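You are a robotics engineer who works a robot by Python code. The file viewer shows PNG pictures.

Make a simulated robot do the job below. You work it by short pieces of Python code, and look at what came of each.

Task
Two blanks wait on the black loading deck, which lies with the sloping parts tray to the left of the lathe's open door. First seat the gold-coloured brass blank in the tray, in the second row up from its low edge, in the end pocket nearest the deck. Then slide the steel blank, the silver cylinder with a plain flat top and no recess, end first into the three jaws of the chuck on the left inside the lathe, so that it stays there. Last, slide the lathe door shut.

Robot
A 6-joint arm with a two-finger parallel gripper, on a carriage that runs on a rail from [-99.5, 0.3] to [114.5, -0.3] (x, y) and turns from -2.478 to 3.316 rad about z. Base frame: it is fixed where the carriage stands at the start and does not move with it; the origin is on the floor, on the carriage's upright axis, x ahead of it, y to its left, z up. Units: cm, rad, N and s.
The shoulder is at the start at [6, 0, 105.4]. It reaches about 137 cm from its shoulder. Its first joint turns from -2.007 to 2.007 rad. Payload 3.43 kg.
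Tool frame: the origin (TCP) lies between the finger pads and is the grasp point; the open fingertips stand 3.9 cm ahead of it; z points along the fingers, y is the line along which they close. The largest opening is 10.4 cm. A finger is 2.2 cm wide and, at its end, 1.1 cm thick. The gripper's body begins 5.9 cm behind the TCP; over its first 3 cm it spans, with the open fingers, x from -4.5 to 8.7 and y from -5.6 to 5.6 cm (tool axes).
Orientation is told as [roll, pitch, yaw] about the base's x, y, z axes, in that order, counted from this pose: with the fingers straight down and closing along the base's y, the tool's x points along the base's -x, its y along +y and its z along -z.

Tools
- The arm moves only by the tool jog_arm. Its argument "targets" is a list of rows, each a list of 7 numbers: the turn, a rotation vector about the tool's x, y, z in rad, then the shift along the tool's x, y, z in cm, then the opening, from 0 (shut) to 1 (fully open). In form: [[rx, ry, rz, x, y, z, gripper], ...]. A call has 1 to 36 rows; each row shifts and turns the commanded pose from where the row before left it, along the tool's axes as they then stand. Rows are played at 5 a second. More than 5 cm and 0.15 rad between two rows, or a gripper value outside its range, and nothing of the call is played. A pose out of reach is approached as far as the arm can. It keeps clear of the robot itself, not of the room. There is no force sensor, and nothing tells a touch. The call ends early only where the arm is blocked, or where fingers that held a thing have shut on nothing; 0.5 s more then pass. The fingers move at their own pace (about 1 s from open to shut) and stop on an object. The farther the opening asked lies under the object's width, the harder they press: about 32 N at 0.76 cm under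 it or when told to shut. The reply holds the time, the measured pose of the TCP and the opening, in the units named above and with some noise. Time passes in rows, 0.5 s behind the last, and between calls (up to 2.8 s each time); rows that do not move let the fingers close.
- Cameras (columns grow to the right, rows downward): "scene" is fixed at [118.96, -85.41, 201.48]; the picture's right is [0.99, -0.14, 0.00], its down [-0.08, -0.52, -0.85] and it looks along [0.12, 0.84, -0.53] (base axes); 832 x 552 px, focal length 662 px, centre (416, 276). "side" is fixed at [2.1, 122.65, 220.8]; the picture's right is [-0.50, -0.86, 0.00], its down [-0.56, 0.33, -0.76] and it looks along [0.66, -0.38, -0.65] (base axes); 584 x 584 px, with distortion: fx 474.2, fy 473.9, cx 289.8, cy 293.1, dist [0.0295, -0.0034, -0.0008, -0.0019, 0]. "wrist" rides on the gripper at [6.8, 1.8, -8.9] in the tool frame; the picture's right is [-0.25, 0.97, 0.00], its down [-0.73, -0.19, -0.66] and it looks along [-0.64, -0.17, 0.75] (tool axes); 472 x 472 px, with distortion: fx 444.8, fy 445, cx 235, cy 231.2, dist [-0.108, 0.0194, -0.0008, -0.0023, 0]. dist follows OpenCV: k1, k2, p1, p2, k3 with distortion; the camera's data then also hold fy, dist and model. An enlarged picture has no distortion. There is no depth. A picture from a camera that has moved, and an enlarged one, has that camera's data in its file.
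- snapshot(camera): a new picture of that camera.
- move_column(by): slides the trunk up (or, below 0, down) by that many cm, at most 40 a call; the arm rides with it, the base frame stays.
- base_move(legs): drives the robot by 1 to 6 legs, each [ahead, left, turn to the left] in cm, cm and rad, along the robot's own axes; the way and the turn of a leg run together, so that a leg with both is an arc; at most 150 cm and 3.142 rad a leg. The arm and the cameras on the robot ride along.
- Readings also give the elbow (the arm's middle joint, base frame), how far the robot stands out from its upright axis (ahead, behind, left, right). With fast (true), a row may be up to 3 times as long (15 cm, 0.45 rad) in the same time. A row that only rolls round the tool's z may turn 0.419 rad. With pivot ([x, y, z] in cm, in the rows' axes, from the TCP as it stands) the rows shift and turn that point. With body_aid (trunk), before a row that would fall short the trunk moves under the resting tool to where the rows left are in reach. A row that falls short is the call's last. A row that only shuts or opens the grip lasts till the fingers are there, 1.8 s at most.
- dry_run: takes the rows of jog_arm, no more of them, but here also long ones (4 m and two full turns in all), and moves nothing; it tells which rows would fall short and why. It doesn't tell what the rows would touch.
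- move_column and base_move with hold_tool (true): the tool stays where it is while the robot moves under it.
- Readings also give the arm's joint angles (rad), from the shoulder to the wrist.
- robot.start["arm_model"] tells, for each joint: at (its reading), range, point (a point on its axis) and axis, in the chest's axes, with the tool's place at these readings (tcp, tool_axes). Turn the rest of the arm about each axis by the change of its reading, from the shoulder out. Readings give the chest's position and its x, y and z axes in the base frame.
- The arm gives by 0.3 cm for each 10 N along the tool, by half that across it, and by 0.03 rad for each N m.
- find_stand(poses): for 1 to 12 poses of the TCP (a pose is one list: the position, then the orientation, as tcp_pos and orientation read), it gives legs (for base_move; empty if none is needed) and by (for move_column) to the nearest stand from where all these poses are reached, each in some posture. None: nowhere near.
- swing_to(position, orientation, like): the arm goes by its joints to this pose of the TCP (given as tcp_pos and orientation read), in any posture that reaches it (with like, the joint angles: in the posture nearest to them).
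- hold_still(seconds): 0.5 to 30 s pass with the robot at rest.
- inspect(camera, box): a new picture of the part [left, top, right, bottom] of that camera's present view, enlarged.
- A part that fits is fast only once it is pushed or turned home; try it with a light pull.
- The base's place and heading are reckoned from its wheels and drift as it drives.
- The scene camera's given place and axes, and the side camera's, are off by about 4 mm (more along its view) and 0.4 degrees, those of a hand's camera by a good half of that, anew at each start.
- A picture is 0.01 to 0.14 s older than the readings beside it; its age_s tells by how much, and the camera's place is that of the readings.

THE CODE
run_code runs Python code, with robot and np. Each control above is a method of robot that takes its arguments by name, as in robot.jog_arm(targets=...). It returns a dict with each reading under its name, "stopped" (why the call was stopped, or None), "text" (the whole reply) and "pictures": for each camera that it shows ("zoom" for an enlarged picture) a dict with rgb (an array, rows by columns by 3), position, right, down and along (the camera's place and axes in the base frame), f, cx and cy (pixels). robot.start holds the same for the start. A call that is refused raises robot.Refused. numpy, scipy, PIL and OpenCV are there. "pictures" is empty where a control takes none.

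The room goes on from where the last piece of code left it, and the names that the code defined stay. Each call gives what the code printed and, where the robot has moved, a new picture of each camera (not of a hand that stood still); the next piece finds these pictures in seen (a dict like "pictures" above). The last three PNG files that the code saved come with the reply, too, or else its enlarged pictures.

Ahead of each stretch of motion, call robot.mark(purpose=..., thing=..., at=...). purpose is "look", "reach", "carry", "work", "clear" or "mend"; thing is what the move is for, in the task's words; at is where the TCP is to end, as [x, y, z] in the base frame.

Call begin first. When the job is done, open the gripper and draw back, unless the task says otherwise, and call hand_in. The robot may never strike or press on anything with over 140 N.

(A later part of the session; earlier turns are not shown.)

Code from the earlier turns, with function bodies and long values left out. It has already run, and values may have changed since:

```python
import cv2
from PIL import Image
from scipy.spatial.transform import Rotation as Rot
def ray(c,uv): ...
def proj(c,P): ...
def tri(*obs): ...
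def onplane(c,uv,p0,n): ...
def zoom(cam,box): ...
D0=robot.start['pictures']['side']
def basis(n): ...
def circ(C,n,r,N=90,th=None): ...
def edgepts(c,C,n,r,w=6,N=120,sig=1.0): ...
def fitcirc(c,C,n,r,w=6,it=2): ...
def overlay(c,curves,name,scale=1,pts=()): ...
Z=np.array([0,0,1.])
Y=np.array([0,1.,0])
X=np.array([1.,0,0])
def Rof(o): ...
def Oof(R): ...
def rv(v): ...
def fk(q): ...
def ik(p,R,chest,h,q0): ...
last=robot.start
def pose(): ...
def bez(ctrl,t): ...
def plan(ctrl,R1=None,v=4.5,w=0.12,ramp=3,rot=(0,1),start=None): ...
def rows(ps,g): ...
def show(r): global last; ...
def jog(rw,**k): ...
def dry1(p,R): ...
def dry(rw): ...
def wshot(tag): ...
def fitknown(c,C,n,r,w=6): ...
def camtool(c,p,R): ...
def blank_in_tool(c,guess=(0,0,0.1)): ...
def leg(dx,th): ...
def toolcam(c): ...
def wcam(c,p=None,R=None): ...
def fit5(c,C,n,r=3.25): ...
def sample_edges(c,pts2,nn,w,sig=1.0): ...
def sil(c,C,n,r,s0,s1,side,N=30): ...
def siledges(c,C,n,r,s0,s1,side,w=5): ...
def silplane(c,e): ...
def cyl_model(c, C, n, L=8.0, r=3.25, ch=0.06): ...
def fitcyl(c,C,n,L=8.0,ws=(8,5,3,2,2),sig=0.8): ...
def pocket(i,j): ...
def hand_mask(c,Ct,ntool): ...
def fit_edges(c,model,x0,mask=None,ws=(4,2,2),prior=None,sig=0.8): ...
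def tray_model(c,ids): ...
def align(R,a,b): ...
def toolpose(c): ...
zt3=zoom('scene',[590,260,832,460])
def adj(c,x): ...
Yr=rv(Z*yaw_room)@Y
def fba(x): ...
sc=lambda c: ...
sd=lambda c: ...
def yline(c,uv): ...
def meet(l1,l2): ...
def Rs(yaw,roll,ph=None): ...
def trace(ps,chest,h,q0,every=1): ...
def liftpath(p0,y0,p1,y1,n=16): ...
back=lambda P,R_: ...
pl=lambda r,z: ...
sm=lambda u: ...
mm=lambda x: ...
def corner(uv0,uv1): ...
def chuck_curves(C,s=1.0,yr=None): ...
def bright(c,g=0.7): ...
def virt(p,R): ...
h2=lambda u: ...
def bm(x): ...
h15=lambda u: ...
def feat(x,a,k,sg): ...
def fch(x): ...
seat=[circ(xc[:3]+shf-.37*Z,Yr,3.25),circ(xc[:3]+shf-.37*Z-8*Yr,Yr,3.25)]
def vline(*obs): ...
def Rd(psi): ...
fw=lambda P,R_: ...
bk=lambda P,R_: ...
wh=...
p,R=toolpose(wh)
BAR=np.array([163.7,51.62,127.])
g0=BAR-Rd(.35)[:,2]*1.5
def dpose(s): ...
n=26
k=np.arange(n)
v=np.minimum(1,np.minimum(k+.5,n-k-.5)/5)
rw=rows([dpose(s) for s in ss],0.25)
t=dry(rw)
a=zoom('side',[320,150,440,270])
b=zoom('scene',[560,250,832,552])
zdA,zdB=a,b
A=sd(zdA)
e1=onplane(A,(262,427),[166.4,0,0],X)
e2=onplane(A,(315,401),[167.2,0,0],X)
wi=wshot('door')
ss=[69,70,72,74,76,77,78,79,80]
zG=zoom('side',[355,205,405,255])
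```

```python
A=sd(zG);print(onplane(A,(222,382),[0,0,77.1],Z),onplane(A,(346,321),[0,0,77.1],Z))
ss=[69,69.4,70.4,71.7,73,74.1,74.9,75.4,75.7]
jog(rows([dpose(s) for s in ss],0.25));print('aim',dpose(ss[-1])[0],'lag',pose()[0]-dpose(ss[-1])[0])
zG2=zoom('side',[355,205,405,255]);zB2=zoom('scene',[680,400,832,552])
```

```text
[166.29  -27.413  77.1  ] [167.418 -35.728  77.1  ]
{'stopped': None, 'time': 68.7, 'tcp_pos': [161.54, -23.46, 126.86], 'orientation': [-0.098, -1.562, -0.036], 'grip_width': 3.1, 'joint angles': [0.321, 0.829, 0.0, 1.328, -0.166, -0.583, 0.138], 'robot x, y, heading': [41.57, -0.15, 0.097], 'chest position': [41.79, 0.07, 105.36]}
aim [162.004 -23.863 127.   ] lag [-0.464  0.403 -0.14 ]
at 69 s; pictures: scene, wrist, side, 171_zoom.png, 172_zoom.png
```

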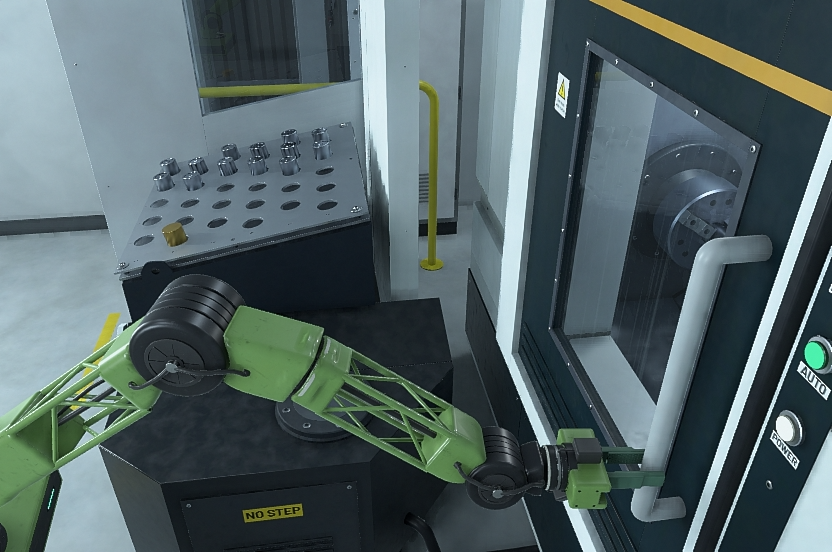

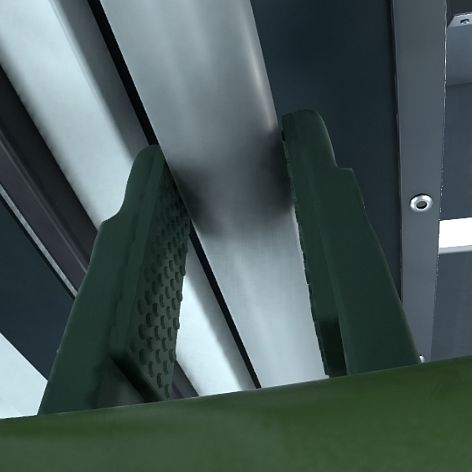

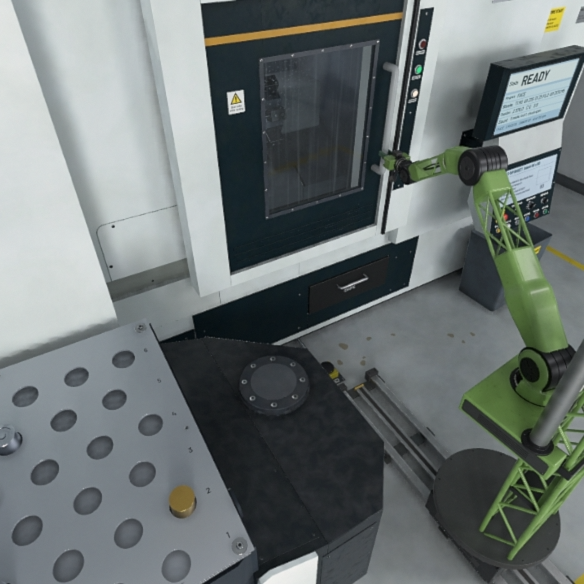

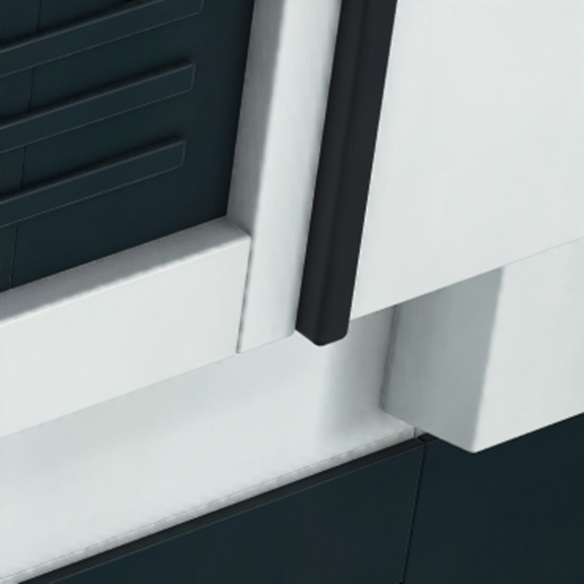

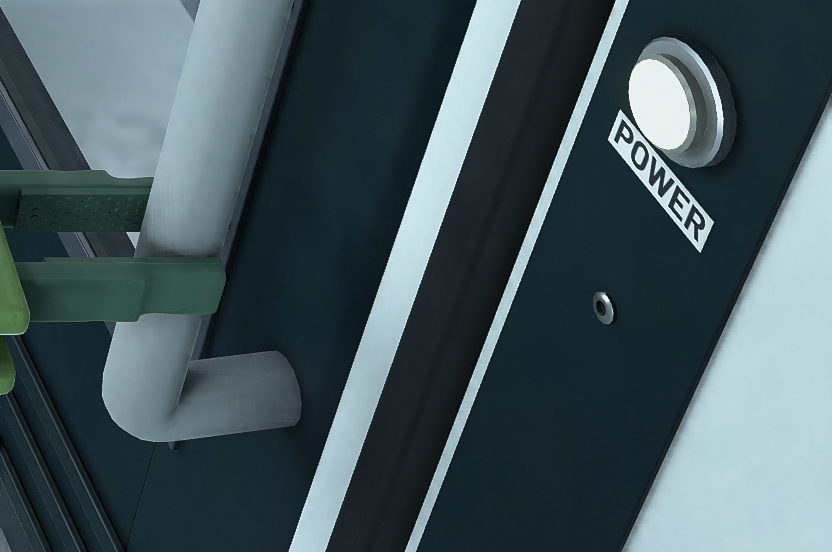

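```python
A=sd(zG2);print(onplane(A,(347,337),[0,0,77.1],Z))
ss=[75.7,76.1,76.5,76.85,77.1]
jog(rows([dpose(s) for s in ss],0.25));print('aim',dpose(ss[-1])[0],'lag',pose()[0]-dpose(ss[-1])[0])
zG3=zoom('side',[355,205,405,255]);zB3=zoom('scene',[680,400,832,552])
def dshift(a,b):
    t=a['rgb'][190:360,130:290].astype(np.float32);r=cv2.matchTemplate(b['rgb'].astype(np.float32),t,cv2.TM_CCOEFF_NORMED);y,x=np.unravel_index(r.argmax(),r.shape)
    return onplane(A,(247+x-130,236+y-190),[168.2,0,0],X)-onplane(A,(247,236),[168.2,0,0],X)
print('door moved',dshift(zG2,zG3))
```

```text
[166.31  -34.882  77.1  ]
{'stopped': None, 'time': 70.0, 'tcp_pos': [161.6, -24.12, 126.79], 'orientation': [-0.149, -1.565, 0.009], 'grip_width': 3.1, 'joint angles': [0.33, 0.831, 0.0, 1.323, -0.166, -0.583, 0.138], 'robot x, y, heading': [41.56, -0.14, 0.101], 'chest position': [41.81, 0.07, 105.41]}
aim [162.002 -25.25  127.   ] lag [-0.402  1.13  -0.21 ]
door moved [ 0.    -0.238 -0.022]
at 70 s; pictures: scene, wrist, side, 175_zoom.png, 176_zoom.png
```

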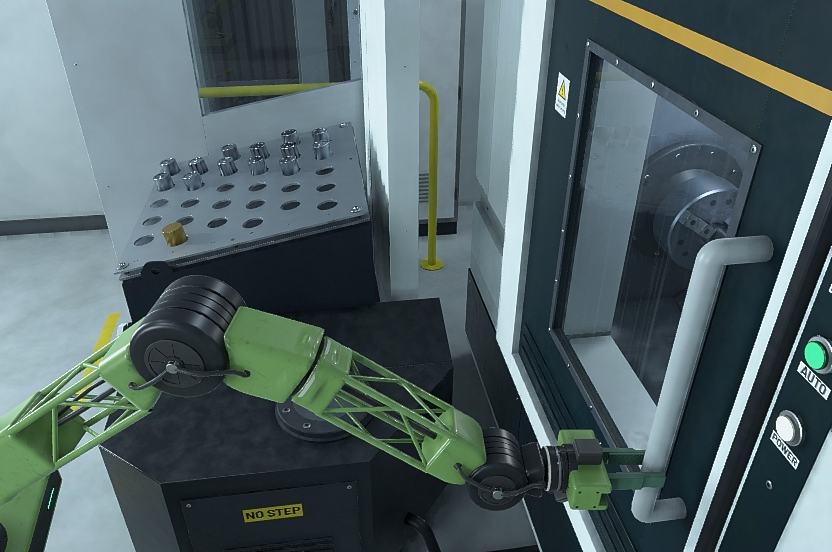

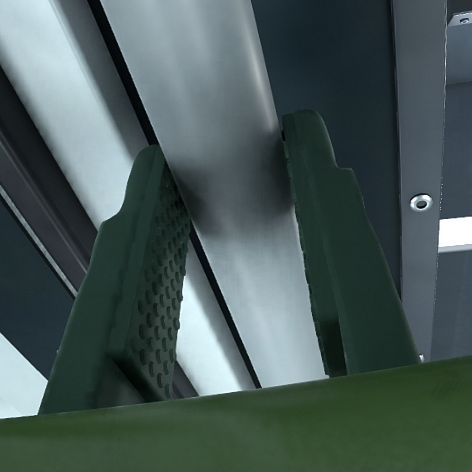

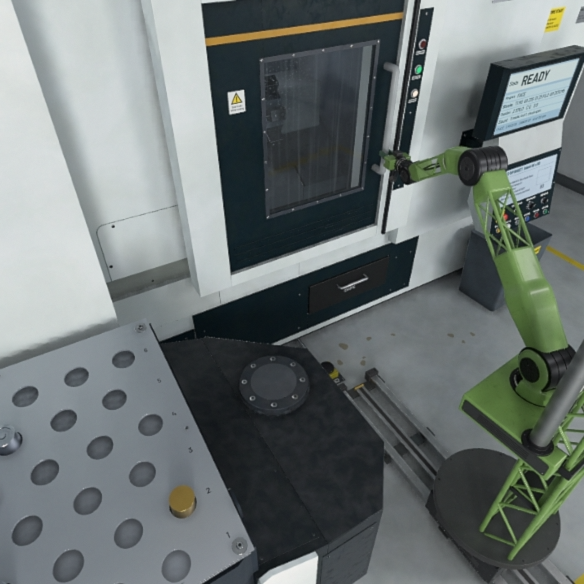

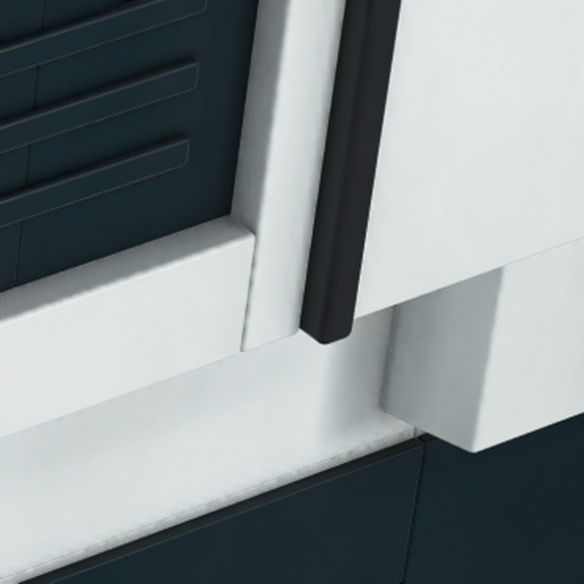

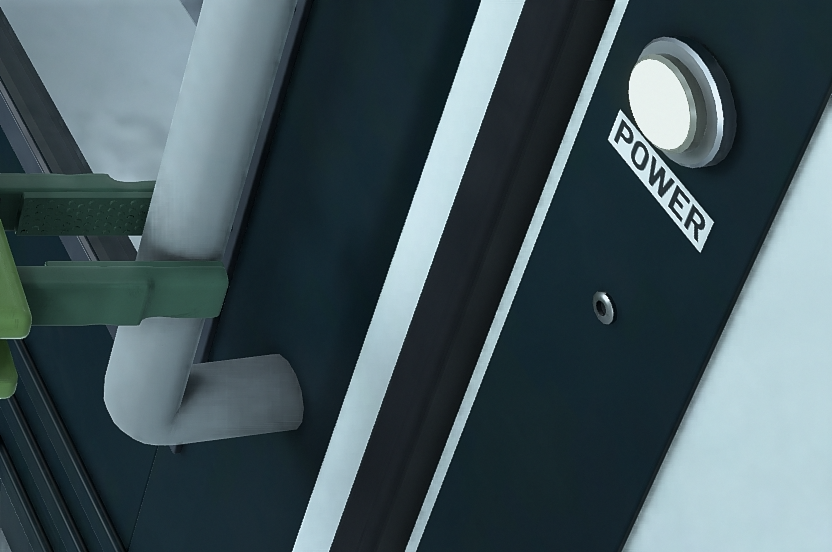

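```python
pc,Rk=dpose(77.1);pe=pc-Rk[:,2]*18+Y*2
ps=plan([pc-Rk[:,2]*7+Y*0.6,pe],Rk,v=4,ramp=2,start=(pc,Rk));n=len(ps)-1
rw=[[0,0,0,0,0,0,0.7]]+rows(ps,np.where(np.arange(n)<2,0.7,1.0));t=dry(rw);print(t)
robot.mark(purpose='clear',thing='lathe door',at=[float(v) for v in pe])
if t.startswith('every'): jog(rw)
zG4=zoom('side',[355,205,405,255]);print('door moved since',dshift(zG3,zG4))
zB4=zoom('scene',[730,440,810,520]);zs_=zoom('side',[485,50,584,149])
Image.fromarray(np.hstack([zG4['rgb'][:552],bright(zB4,.5)['rgb'],zs_['rgb'][:552]])).save('a.png')
zc4=zoom('scene',[675,190,785,290]);overlay(bright(sc(zc4),.8),seat,'b.png',1.2)
zp4=zoom('scene',[110,160,250,285]);Image.fromarray(zp4['rgb']).save('c.png')
```

```text
every row is in reach
{'stopped': None, 'time': 72.7, 'tcp_pos': [143.92, -20.38, 126.9], 'orientation': [-0.558, -1.57, 0.407], 'grip_width': 10.4, 'joint angles': [0.328, 0.616, 0.0, 1.822, -0.103, -0.869, 0.066], 'robot x, y, heading': [41.57, -0.14, 0.097], 'chest position': [41.91, -0.11, 105.39]}
door moved since [0. 0. 0.]
at 73 s; pictures: scene, wrist, side, a.png, b.png, c.png
```

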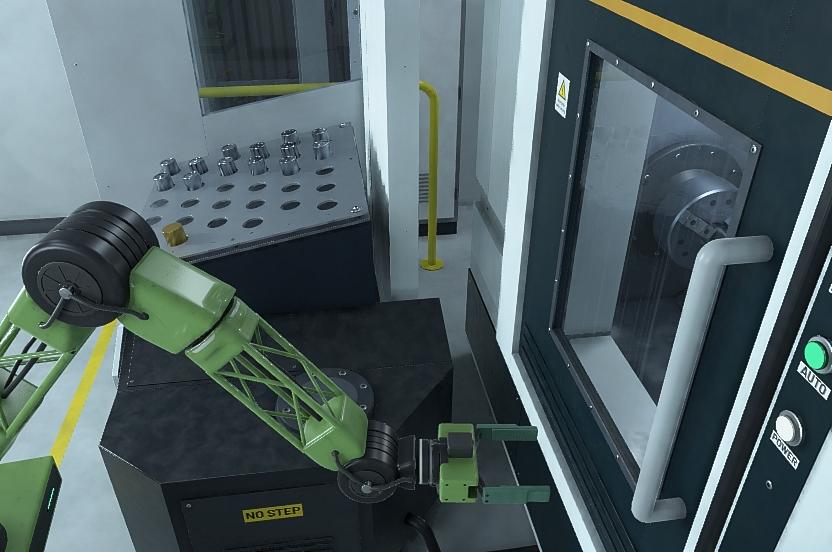

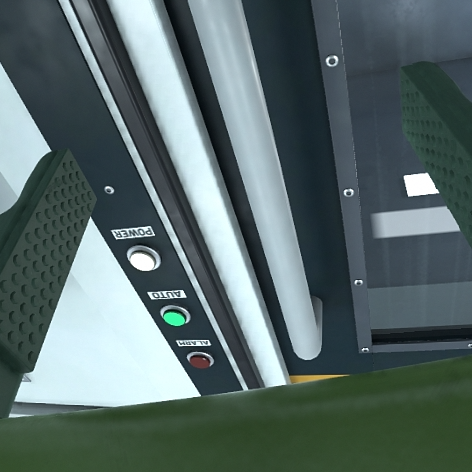

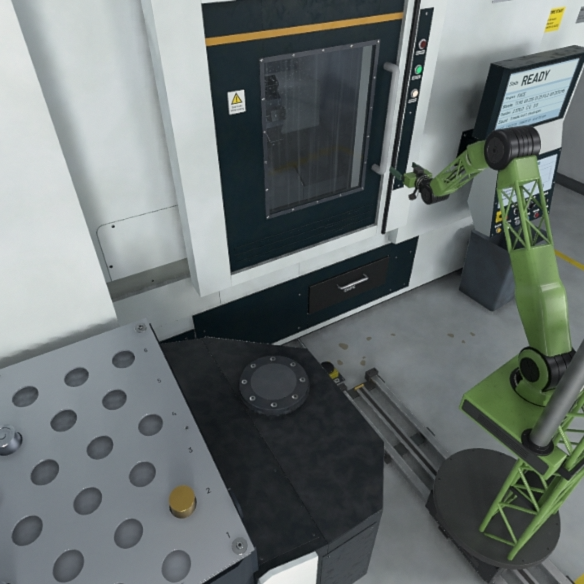

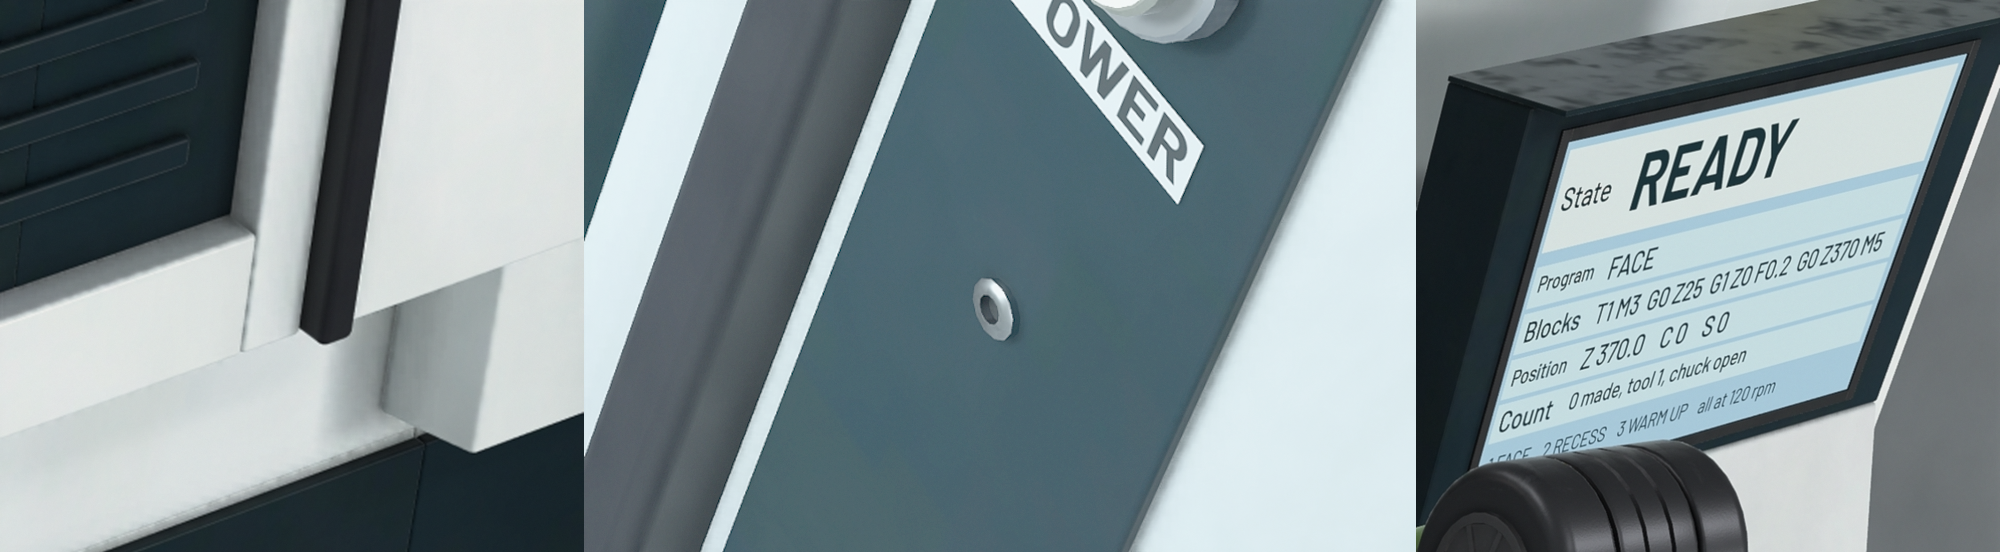

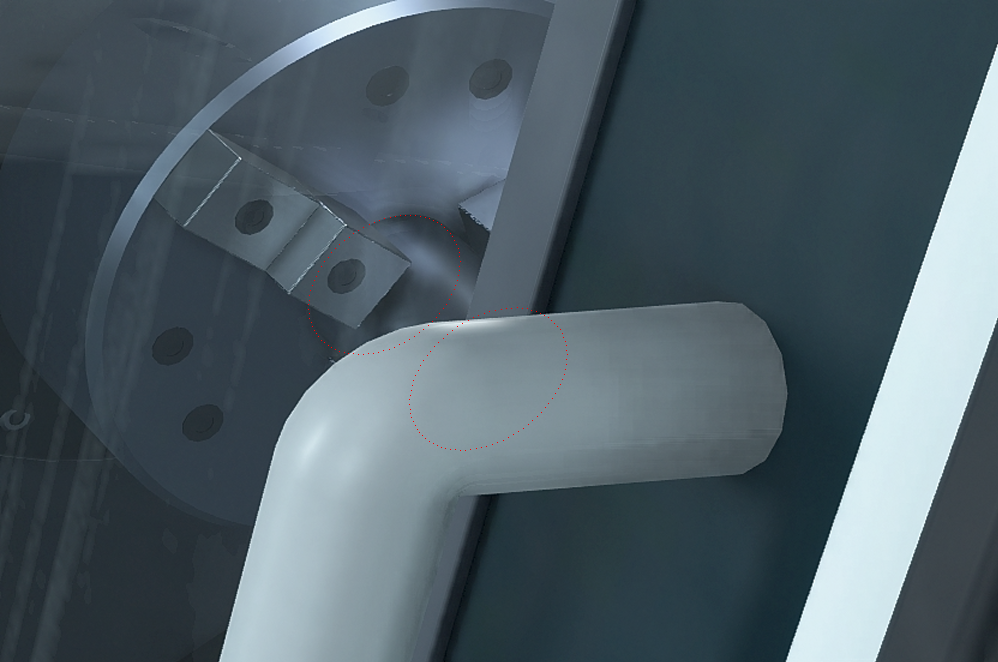

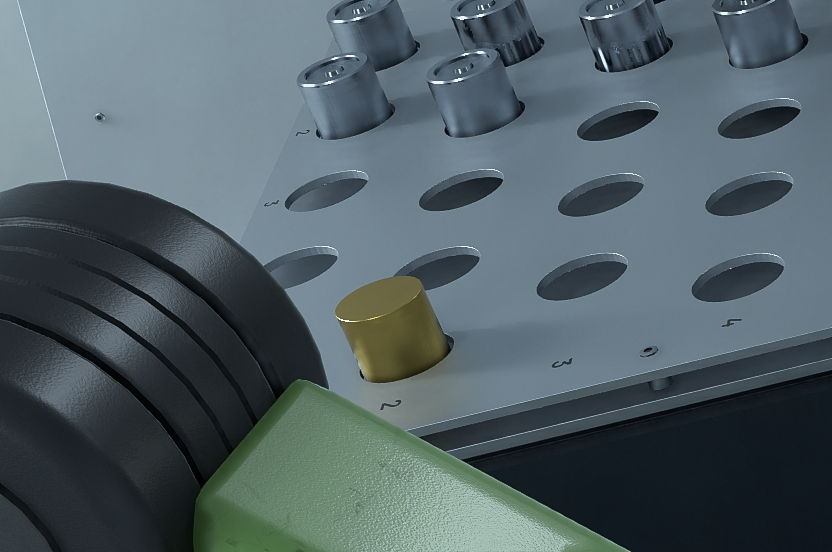

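```python
zz=zoom('wrist',[55,0,155,100]);Image.fromarray(cv2.resize(bright(zz,.6)['rgb'],None,fx=1.6,fy=1.6,interpolation=cv2.INTER_CUBIC)).save('a.png')
```

```text
at 73 s; pictures: a.png
```

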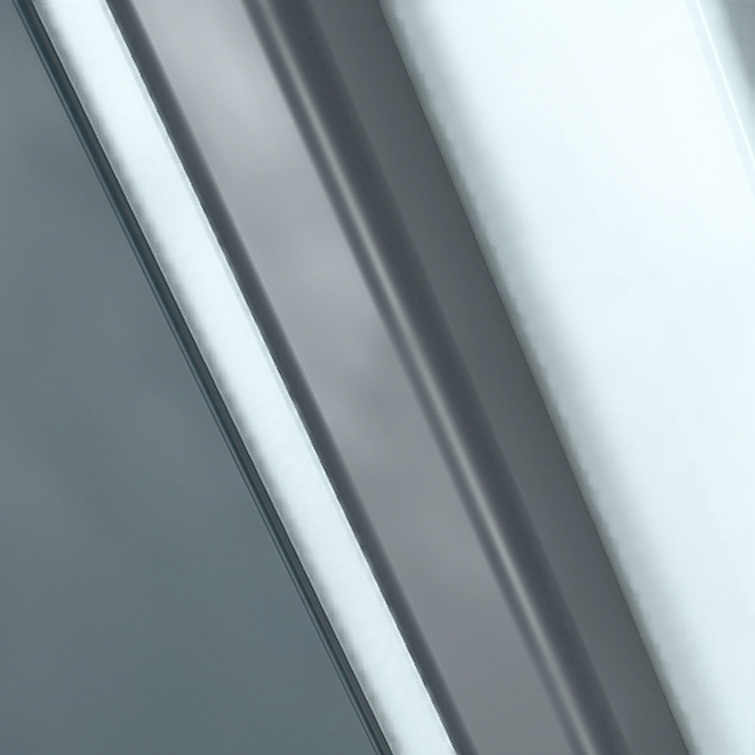

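Request:
hand_in()

```text
Handed in.
```

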